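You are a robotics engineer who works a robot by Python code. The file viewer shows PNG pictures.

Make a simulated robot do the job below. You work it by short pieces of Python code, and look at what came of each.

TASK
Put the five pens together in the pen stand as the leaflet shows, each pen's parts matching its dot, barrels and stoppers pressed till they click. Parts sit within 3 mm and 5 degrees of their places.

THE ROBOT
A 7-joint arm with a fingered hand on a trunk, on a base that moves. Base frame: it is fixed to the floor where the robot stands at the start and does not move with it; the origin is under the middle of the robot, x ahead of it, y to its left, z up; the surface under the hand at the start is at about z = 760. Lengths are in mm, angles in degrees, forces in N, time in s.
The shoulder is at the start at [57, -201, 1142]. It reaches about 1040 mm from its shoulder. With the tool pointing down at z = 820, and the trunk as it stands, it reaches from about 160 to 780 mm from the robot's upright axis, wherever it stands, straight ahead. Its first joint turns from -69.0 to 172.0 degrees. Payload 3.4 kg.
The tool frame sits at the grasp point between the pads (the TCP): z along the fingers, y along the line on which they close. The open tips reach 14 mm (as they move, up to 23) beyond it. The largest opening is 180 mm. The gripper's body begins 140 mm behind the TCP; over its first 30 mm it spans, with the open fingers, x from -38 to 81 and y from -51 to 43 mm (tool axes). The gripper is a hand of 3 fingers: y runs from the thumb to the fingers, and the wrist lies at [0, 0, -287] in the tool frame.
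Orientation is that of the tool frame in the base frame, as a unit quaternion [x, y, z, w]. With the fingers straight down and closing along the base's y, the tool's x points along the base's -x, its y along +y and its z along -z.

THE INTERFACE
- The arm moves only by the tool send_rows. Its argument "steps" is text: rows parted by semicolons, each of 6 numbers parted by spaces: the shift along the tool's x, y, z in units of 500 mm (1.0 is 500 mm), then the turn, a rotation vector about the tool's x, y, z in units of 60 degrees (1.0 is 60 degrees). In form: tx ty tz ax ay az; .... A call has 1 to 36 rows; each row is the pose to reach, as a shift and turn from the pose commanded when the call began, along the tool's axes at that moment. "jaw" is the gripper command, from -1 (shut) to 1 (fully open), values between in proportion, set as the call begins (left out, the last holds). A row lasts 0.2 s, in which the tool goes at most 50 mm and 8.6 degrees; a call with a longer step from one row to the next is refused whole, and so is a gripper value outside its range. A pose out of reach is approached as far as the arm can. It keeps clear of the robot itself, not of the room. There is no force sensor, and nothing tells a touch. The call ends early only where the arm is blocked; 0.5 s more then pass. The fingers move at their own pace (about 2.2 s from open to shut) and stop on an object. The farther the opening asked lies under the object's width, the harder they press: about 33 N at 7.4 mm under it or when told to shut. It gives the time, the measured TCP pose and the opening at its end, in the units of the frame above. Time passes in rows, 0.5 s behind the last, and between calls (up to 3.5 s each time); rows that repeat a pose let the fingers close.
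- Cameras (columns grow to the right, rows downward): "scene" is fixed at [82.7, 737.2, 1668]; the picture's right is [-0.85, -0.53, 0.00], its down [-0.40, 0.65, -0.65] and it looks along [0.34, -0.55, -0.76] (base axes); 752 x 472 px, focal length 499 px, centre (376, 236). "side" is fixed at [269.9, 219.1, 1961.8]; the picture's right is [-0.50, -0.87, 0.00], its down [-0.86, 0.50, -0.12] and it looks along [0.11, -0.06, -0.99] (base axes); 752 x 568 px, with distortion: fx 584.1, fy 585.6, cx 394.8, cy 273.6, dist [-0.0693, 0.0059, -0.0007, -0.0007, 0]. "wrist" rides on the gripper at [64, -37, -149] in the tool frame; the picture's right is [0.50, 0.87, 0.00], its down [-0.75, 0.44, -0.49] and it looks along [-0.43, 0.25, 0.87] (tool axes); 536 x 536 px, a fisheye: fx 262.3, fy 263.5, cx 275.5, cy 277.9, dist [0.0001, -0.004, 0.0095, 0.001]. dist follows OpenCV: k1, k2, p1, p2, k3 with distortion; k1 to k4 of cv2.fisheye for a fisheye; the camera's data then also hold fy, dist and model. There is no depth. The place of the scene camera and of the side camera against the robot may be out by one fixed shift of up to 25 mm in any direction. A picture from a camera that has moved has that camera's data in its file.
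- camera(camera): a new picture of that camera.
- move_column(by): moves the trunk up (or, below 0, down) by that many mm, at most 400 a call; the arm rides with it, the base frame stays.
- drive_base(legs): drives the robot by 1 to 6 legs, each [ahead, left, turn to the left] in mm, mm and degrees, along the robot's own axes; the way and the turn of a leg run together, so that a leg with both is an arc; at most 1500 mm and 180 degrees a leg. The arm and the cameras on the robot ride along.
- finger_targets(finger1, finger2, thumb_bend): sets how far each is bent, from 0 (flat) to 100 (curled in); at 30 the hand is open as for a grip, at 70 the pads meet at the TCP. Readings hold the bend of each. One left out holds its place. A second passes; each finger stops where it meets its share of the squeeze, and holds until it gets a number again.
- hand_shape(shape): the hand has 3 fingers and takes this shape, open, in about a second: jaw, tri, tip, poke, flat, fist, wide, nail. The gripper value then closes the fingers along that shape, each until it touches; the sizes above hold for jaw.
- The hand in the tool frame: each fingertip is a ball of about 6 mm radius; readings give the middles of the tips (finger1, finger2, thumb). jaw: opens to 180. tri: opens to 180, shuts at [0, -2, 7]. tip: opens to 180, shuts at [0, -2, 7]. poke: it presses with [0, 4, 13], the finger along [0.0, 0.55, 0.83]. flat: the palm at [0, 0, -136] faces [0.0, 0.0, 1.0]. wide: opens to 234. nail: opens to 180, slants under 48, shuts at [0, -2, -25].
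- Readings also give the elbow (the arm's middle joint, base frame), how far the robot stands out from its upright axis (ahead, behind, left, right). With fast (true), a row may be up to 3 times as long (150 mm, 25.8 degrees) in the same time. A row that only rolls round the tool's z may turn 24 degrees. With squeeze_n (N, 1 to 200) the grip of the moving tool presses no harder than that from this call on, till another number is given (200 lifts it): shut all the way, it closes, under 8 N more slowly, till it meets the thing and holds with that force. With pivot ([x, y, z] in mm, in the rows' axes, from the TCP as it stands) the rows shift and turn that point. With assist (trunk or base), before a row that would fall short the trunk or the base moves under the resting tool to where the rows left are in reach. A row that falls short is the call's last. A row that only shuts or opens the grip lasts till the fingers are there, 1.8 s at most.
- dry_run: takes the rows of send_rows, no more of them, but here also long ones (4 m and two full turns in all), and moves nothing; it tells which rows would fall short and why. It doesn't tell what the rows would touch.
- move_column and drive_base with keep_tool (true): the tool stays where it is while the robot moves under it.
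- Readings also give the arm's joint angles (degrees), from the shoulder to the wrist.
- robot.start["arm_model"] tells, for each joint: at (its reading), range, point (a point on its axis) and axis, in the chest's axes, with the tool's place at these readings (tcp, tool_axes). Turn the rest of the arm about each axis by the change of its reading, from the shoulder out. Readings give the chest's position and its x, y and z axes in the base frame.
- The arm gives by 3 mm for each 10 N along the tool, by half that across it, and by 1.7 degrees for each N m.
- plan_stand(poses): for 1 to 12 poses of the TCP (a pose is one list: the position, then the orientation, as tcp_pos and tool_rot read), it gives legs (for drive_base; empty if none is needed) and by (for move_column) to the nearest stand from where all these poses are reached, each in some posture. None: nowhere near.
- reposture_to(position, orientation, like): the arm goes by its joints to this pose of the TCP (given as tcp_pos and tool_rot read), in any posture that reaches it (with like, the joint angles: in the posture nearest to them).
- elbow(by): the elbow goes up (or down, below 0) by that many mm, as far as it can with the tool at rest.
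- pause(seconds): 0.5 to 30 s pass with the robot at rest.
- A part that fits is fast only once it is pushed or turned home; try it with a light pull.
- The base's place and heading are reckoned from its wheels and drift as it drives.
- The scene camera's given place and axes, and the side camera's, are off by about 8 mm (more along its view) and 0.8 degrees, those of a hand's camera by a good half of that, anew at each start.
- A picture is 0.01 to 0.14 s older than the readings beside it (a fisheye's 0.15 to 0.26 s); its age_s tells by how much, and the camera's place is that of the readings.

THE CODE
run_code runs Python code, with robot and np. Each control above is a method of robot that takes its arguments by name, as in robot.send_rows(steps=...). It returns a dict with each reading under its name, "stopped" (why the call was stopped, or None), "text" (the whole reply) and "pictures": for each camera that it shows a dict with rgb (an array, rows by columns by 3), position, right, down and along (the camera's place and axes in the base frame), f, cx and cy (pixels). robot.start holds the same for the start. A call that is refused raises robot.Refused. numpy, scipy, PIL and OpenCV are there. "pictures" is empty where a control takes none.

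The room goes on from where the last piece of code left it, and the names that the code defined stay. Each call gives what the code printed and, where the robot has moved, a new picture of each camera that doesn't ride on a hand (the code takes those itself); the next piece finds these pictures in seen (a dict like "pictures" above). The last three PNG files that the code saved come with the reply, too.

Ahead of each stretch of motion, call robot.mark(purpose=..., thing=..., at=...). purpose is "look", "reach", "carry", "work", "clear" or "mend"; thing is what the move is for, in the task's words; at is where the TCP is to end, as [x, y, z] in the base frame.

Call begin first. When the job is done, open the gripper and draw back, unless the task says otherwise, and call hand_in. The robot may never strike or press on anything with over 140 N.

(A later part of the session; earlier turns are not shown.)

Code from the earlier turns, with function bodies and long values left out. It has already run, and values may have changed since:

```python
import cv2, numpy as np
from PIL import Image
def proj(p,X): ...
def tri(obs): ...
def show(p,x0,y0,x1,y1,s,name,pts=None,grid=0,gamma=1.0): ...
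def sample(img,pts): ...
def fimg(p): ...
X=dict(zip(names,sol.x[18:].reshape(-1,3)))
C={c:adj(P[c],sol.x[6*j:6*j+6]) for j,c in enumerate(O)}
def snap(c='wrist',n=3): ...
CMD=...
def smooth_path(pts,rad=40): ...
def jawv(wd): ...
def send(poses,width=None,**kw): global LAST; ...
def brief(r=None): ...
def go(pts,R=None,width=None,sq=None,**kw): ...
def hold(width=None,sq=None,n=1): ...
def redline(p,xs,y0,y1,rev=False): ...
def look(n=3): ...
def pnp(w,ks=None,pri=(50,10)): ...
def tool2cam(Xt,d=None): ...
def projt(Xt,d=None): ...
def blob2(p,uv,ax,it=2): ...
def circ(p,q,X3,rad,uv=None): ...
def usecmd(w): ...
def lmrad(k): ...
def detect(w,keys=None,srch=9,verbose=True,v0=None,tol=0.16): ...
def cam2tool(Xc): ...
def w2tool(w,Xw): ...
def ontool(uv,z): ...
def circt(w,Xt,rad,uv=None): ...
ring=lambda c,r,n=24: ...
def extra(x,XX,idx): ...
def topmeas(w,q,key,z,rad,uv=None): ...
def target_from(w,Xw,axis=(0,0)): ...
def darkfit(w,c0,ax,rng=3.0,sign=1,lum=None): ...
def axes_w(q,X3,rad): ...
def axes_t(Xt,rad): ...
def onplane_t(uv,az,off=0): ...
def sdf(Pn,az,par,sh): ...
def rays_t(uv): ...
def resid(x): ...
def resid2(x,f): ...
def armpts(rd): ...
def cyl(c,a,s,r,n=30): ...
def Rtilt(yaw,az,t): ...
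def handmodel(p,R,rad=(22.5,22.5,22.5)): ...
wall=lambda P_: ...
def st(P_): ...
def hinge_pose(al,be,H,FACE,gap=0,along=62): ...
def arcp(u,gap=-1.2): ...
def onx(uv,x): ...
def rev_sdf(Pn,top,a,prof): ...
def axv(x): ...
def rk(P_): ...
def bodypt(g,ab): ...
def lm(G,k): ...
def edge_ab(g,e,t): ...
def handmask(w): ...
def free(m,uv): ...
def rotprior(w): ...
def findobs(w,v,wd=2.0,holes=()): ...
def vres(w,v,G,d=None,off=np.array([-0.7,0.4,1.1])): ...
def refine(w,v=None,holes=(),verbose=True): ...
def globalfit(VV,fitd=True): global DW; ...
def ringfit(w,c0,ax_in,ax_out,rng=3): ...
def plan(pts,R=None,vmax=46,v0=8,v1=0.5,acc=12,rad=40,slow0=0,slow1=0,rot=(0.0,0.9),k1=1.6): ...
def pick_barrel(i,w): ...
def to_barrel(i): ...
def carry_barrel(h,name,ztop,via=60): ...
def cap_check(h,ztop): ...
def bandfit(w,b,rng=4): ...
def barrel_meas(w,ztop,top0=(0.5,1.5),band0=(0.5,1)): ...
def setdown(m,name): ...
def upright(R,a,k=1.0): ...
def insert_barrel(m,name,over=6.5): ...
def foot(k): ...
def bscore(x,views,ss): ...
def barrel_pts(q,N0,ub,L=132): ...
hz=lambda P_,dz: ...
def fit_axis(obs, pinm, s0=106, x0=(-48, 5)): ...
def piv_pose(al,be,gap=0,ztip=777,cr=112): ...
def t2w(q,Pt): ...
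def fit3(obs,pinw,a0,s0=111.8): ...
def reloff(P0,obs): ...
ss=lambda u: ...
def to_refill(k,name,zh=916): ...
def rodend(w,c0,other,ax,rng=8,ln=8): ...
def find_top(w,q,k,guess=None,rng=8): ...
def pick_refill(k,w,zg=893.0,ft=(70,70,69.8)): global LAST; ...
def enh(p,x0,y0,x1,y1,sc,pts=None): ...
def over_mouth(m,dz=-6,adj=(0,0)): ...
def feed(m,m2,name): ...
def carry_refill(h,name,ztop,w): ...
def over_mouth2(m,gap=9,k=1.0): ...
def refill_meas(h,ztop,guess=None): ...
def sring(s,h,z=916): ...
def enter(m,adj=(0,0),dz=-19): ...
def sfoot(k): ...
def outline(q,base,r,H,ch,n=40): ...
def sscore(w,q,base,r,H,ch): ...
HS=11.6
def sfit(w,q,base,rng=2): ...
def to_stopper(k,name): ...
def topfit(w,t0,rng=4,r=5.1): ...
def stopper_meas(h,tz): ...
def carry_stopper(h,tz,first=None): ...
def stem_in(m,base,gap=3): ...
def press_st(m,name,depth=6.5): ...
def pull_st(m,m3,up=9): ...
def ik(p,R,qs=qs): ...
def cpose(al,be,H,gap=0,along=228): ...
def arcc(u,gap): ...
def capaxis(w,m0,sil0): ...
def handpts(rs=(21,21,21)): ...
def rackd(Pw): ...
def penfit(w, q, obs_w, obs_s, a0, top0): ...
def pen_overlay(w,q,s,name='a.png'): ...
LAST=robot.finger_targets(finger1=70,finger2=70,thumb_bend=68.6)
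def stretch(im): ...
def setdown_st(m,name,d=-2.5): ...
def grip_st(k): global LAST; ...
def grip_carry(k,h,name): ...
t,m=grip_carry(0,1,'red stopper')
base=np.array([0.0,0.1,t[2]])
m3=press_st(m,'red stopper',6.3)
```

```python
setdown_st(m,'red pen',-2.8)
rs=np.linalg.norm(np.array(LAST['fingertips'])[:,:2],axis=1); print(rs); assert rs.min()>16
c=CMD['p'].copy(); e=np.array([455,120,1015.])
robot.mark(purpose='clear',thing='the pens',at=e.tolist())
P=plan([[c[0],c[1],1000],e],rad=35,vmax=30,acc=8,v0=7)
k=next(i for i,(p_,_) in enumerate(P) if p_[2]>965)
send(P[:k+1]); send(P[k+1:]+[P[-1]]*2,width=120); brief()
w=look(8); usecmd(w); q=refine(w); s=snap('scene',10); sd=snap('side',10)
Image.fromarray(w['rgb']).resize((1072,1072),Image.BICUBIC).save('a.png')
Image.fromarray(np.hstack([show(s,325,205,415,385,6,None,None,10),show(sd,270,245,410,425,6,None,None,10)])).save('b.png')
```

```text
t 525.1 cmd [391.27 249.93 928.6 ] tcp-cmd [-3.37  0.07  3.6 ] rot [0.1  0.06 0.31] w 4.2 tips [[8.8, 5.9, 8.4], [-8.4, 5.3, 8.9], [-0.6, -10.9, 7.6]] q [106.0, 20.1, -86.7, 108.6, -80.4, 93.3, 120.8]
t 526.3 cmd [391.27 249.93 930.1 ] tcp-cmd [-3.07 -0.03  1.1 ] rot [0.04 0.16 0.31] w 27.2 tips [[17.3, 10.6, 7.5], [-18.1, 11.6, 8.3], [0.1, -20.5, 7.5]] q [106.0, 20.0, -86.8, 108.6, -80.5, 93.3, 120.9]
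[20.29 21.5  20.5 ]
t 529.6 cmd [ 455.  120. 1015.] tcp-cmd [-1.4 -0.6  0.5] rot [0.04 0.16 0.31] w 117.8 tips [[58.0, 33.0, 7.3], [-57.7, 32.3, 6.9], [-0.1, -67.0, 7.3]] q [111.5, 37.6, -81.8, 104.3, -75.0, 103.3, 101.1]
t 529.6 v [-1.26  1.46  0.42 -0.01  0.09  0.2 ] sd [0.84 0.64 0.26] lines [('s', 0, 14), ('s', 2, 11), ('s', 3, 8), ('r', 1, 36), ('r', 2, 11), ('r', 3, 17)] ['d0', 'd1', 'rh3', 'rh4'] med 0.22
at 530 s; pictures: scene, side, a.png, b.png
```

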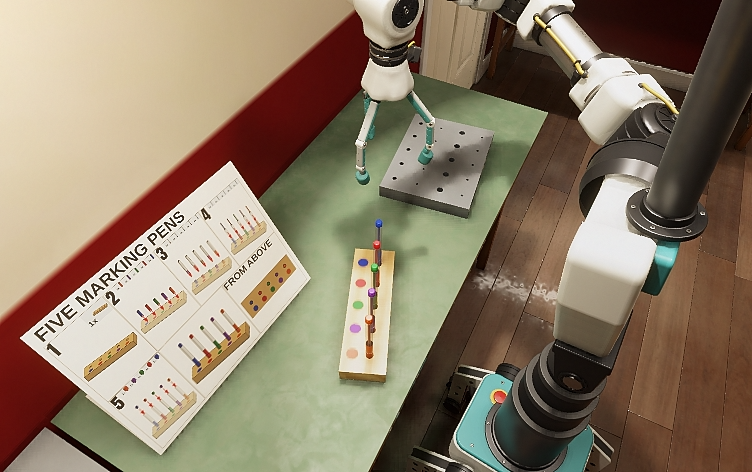

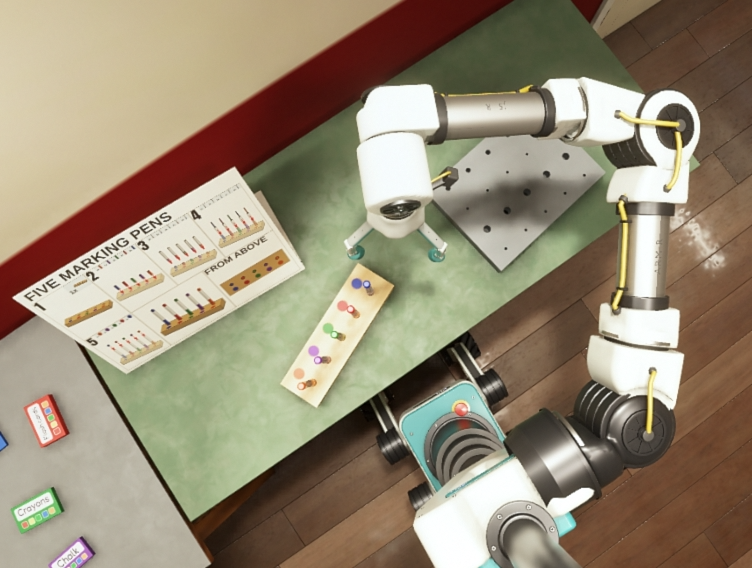

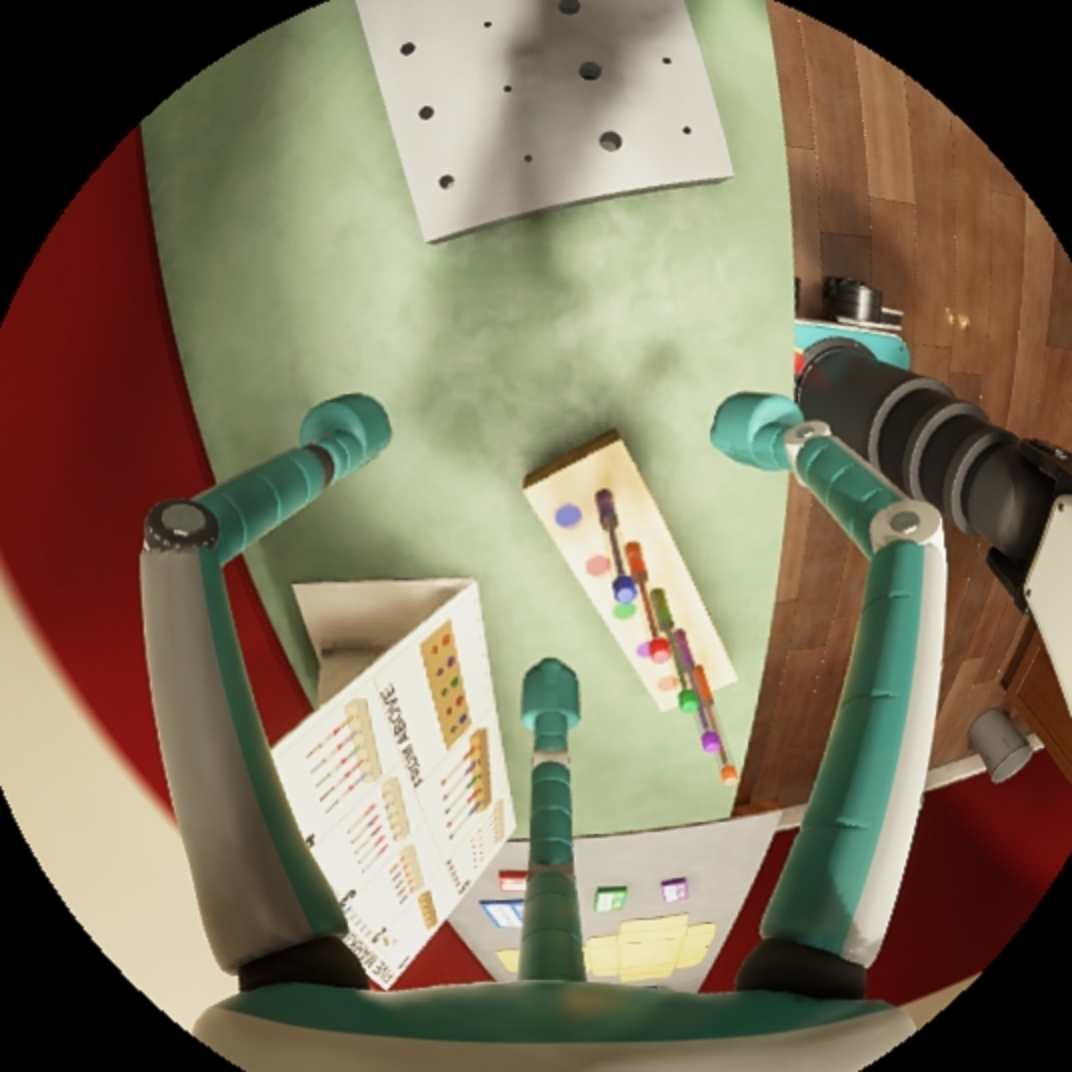

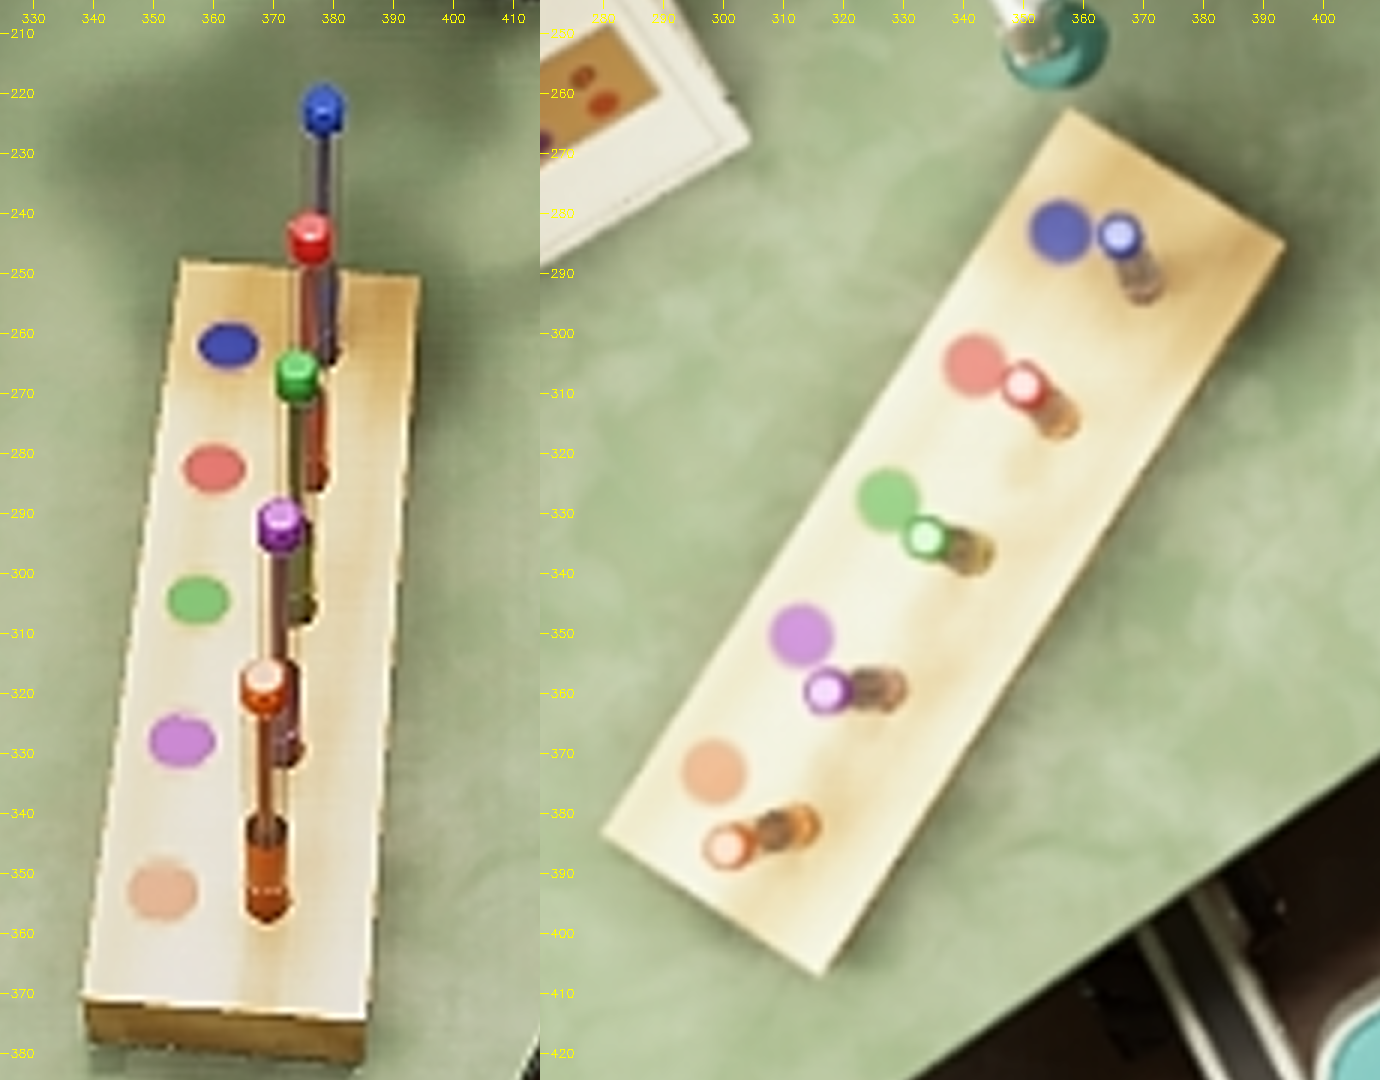

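```python
def discfit(im,c0,ax,rng=2.5):
    f=fimg(im); ang=np.linspace(0,2*np.pi,48,endpoint=False); D=np.c_[np.cos(ang),np.sin(ang)]@ax.T; U=D/np.linalg.norm(D,axis=1)[:,None]
    def sc(c): g=sample(f,c+D-U*0.7).mean(1)-sample(f,c+D+U*0.7).mean(1); return np.mean(np.sign(g)*np.sqrt(np.abs(g)))
    best=max(((sc(c0+[dx,dy]),dx,dy) for dx in np.arange(-rng,rng+.01,0.25) for dy in np.arange(-rng,rng+.01,0.25))); return c0+best[1:]
tiles=[]
for i,nm in enumerate(['blue','red','green','purple','orange']):
    T=X[f'h{i}']+[0,0,132.6]; obs=[]; col=[]
    for im,cam in ((s,C['scene']),(sd,C['side']),(w,q)):
        c0=proj(cam,T)[0]; c1=discfit(im,c0,axes_w(cam,T,4.8),1.75); obs.append((cam,c1)); x0,y0=int(round(c0[0]-10)),int(round(c0[1]-10)); col.append(show(im,x0,y0,x0+20,y0+20,14,None,[c1]))
    r_=tri(obs); print(nm,'top - nominal',np.round(r_[0]-T,1),'lean deg',round(np.degrees(np.linalg.norm((r_[0]-T)[:2])/158),1),np.round(np.abs(r_[1]).max(),2)); tiles.append(np.vstack(col))
Image.fromarray(np.hstack(tiles)).save('a.png')
s0=robot.start['pictures']
Image.fromarray(np.hstack([((s0['scene']['rgb'].astype(int)+s['rgb'])//2).astype(np.uint8),((s0['side']['rgb'].astype(int)+sd['rgb'])//2).astype(np.uint8)[40:512]])).save('b.png')
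show(w,285,230,385,405,6,'c.png',None,10);
```

```text
blue top - nominal [1.2 0.3 0.9] lean deg 0.5 0.8
red top - nominal [ 1.6 -0.5  1.5] lean deg 0.6 0.8
green top - nominal [ 1.2 -0.8  1.7] lean deg 0.5 0.8
purple top - nominal [ 1.4 -0.4  1.2] lean deg 0.5 0.7
orange top - nominal [ 1.5 -0.1  2.5] lean deg 0.5 0.3
at 530 s; pictures: a.png, b.png, c.png
```

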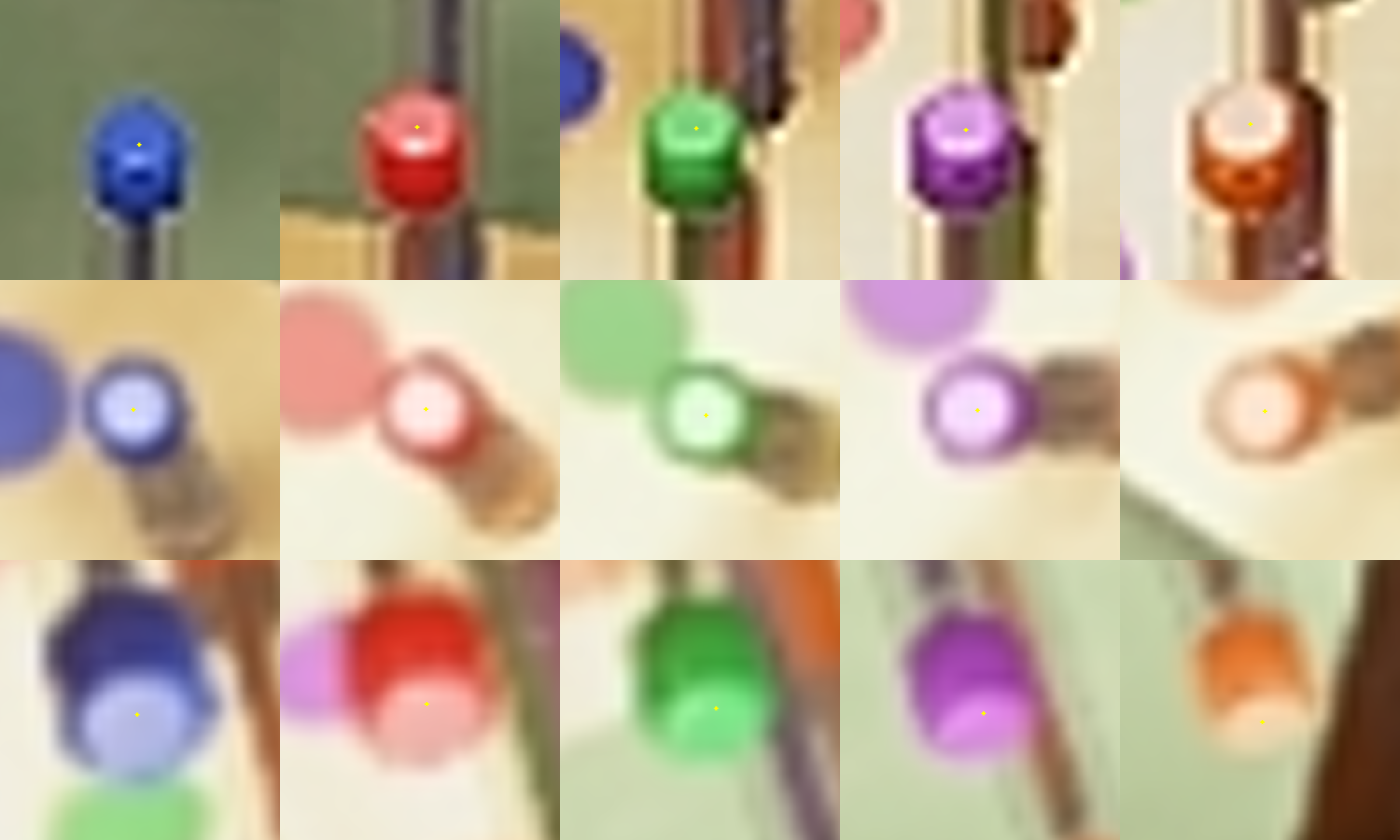

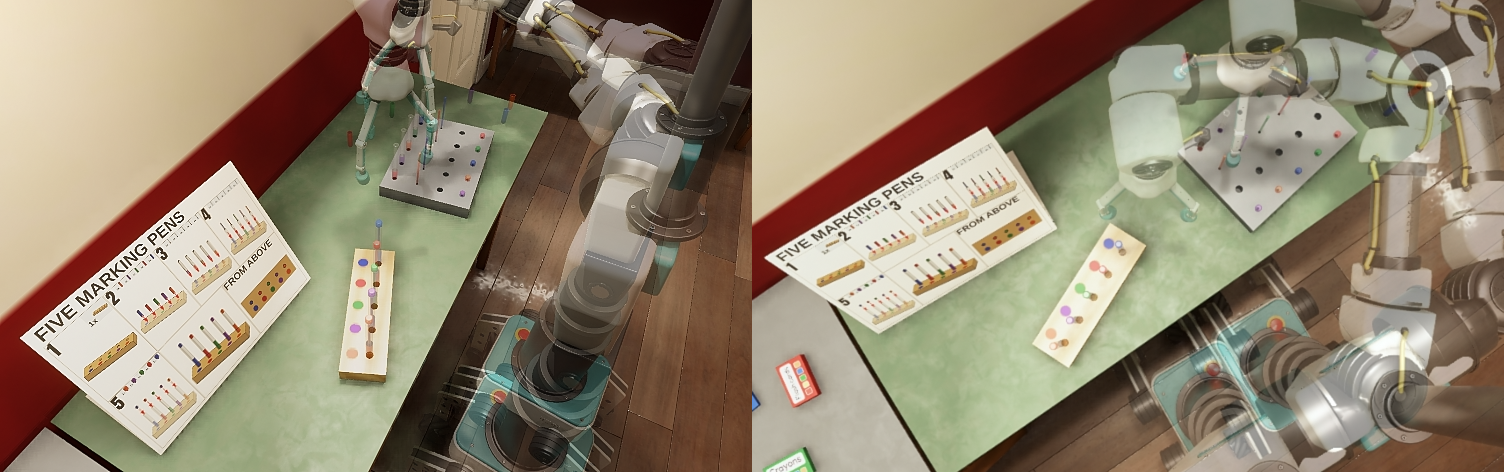

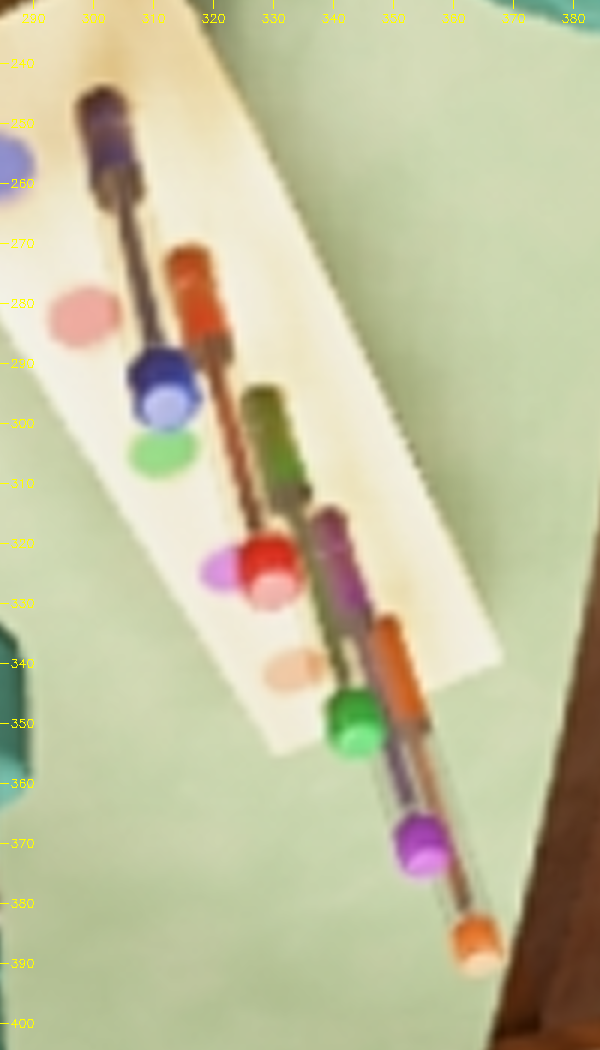

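Request:
hand_in()

```text
Handed in.
```

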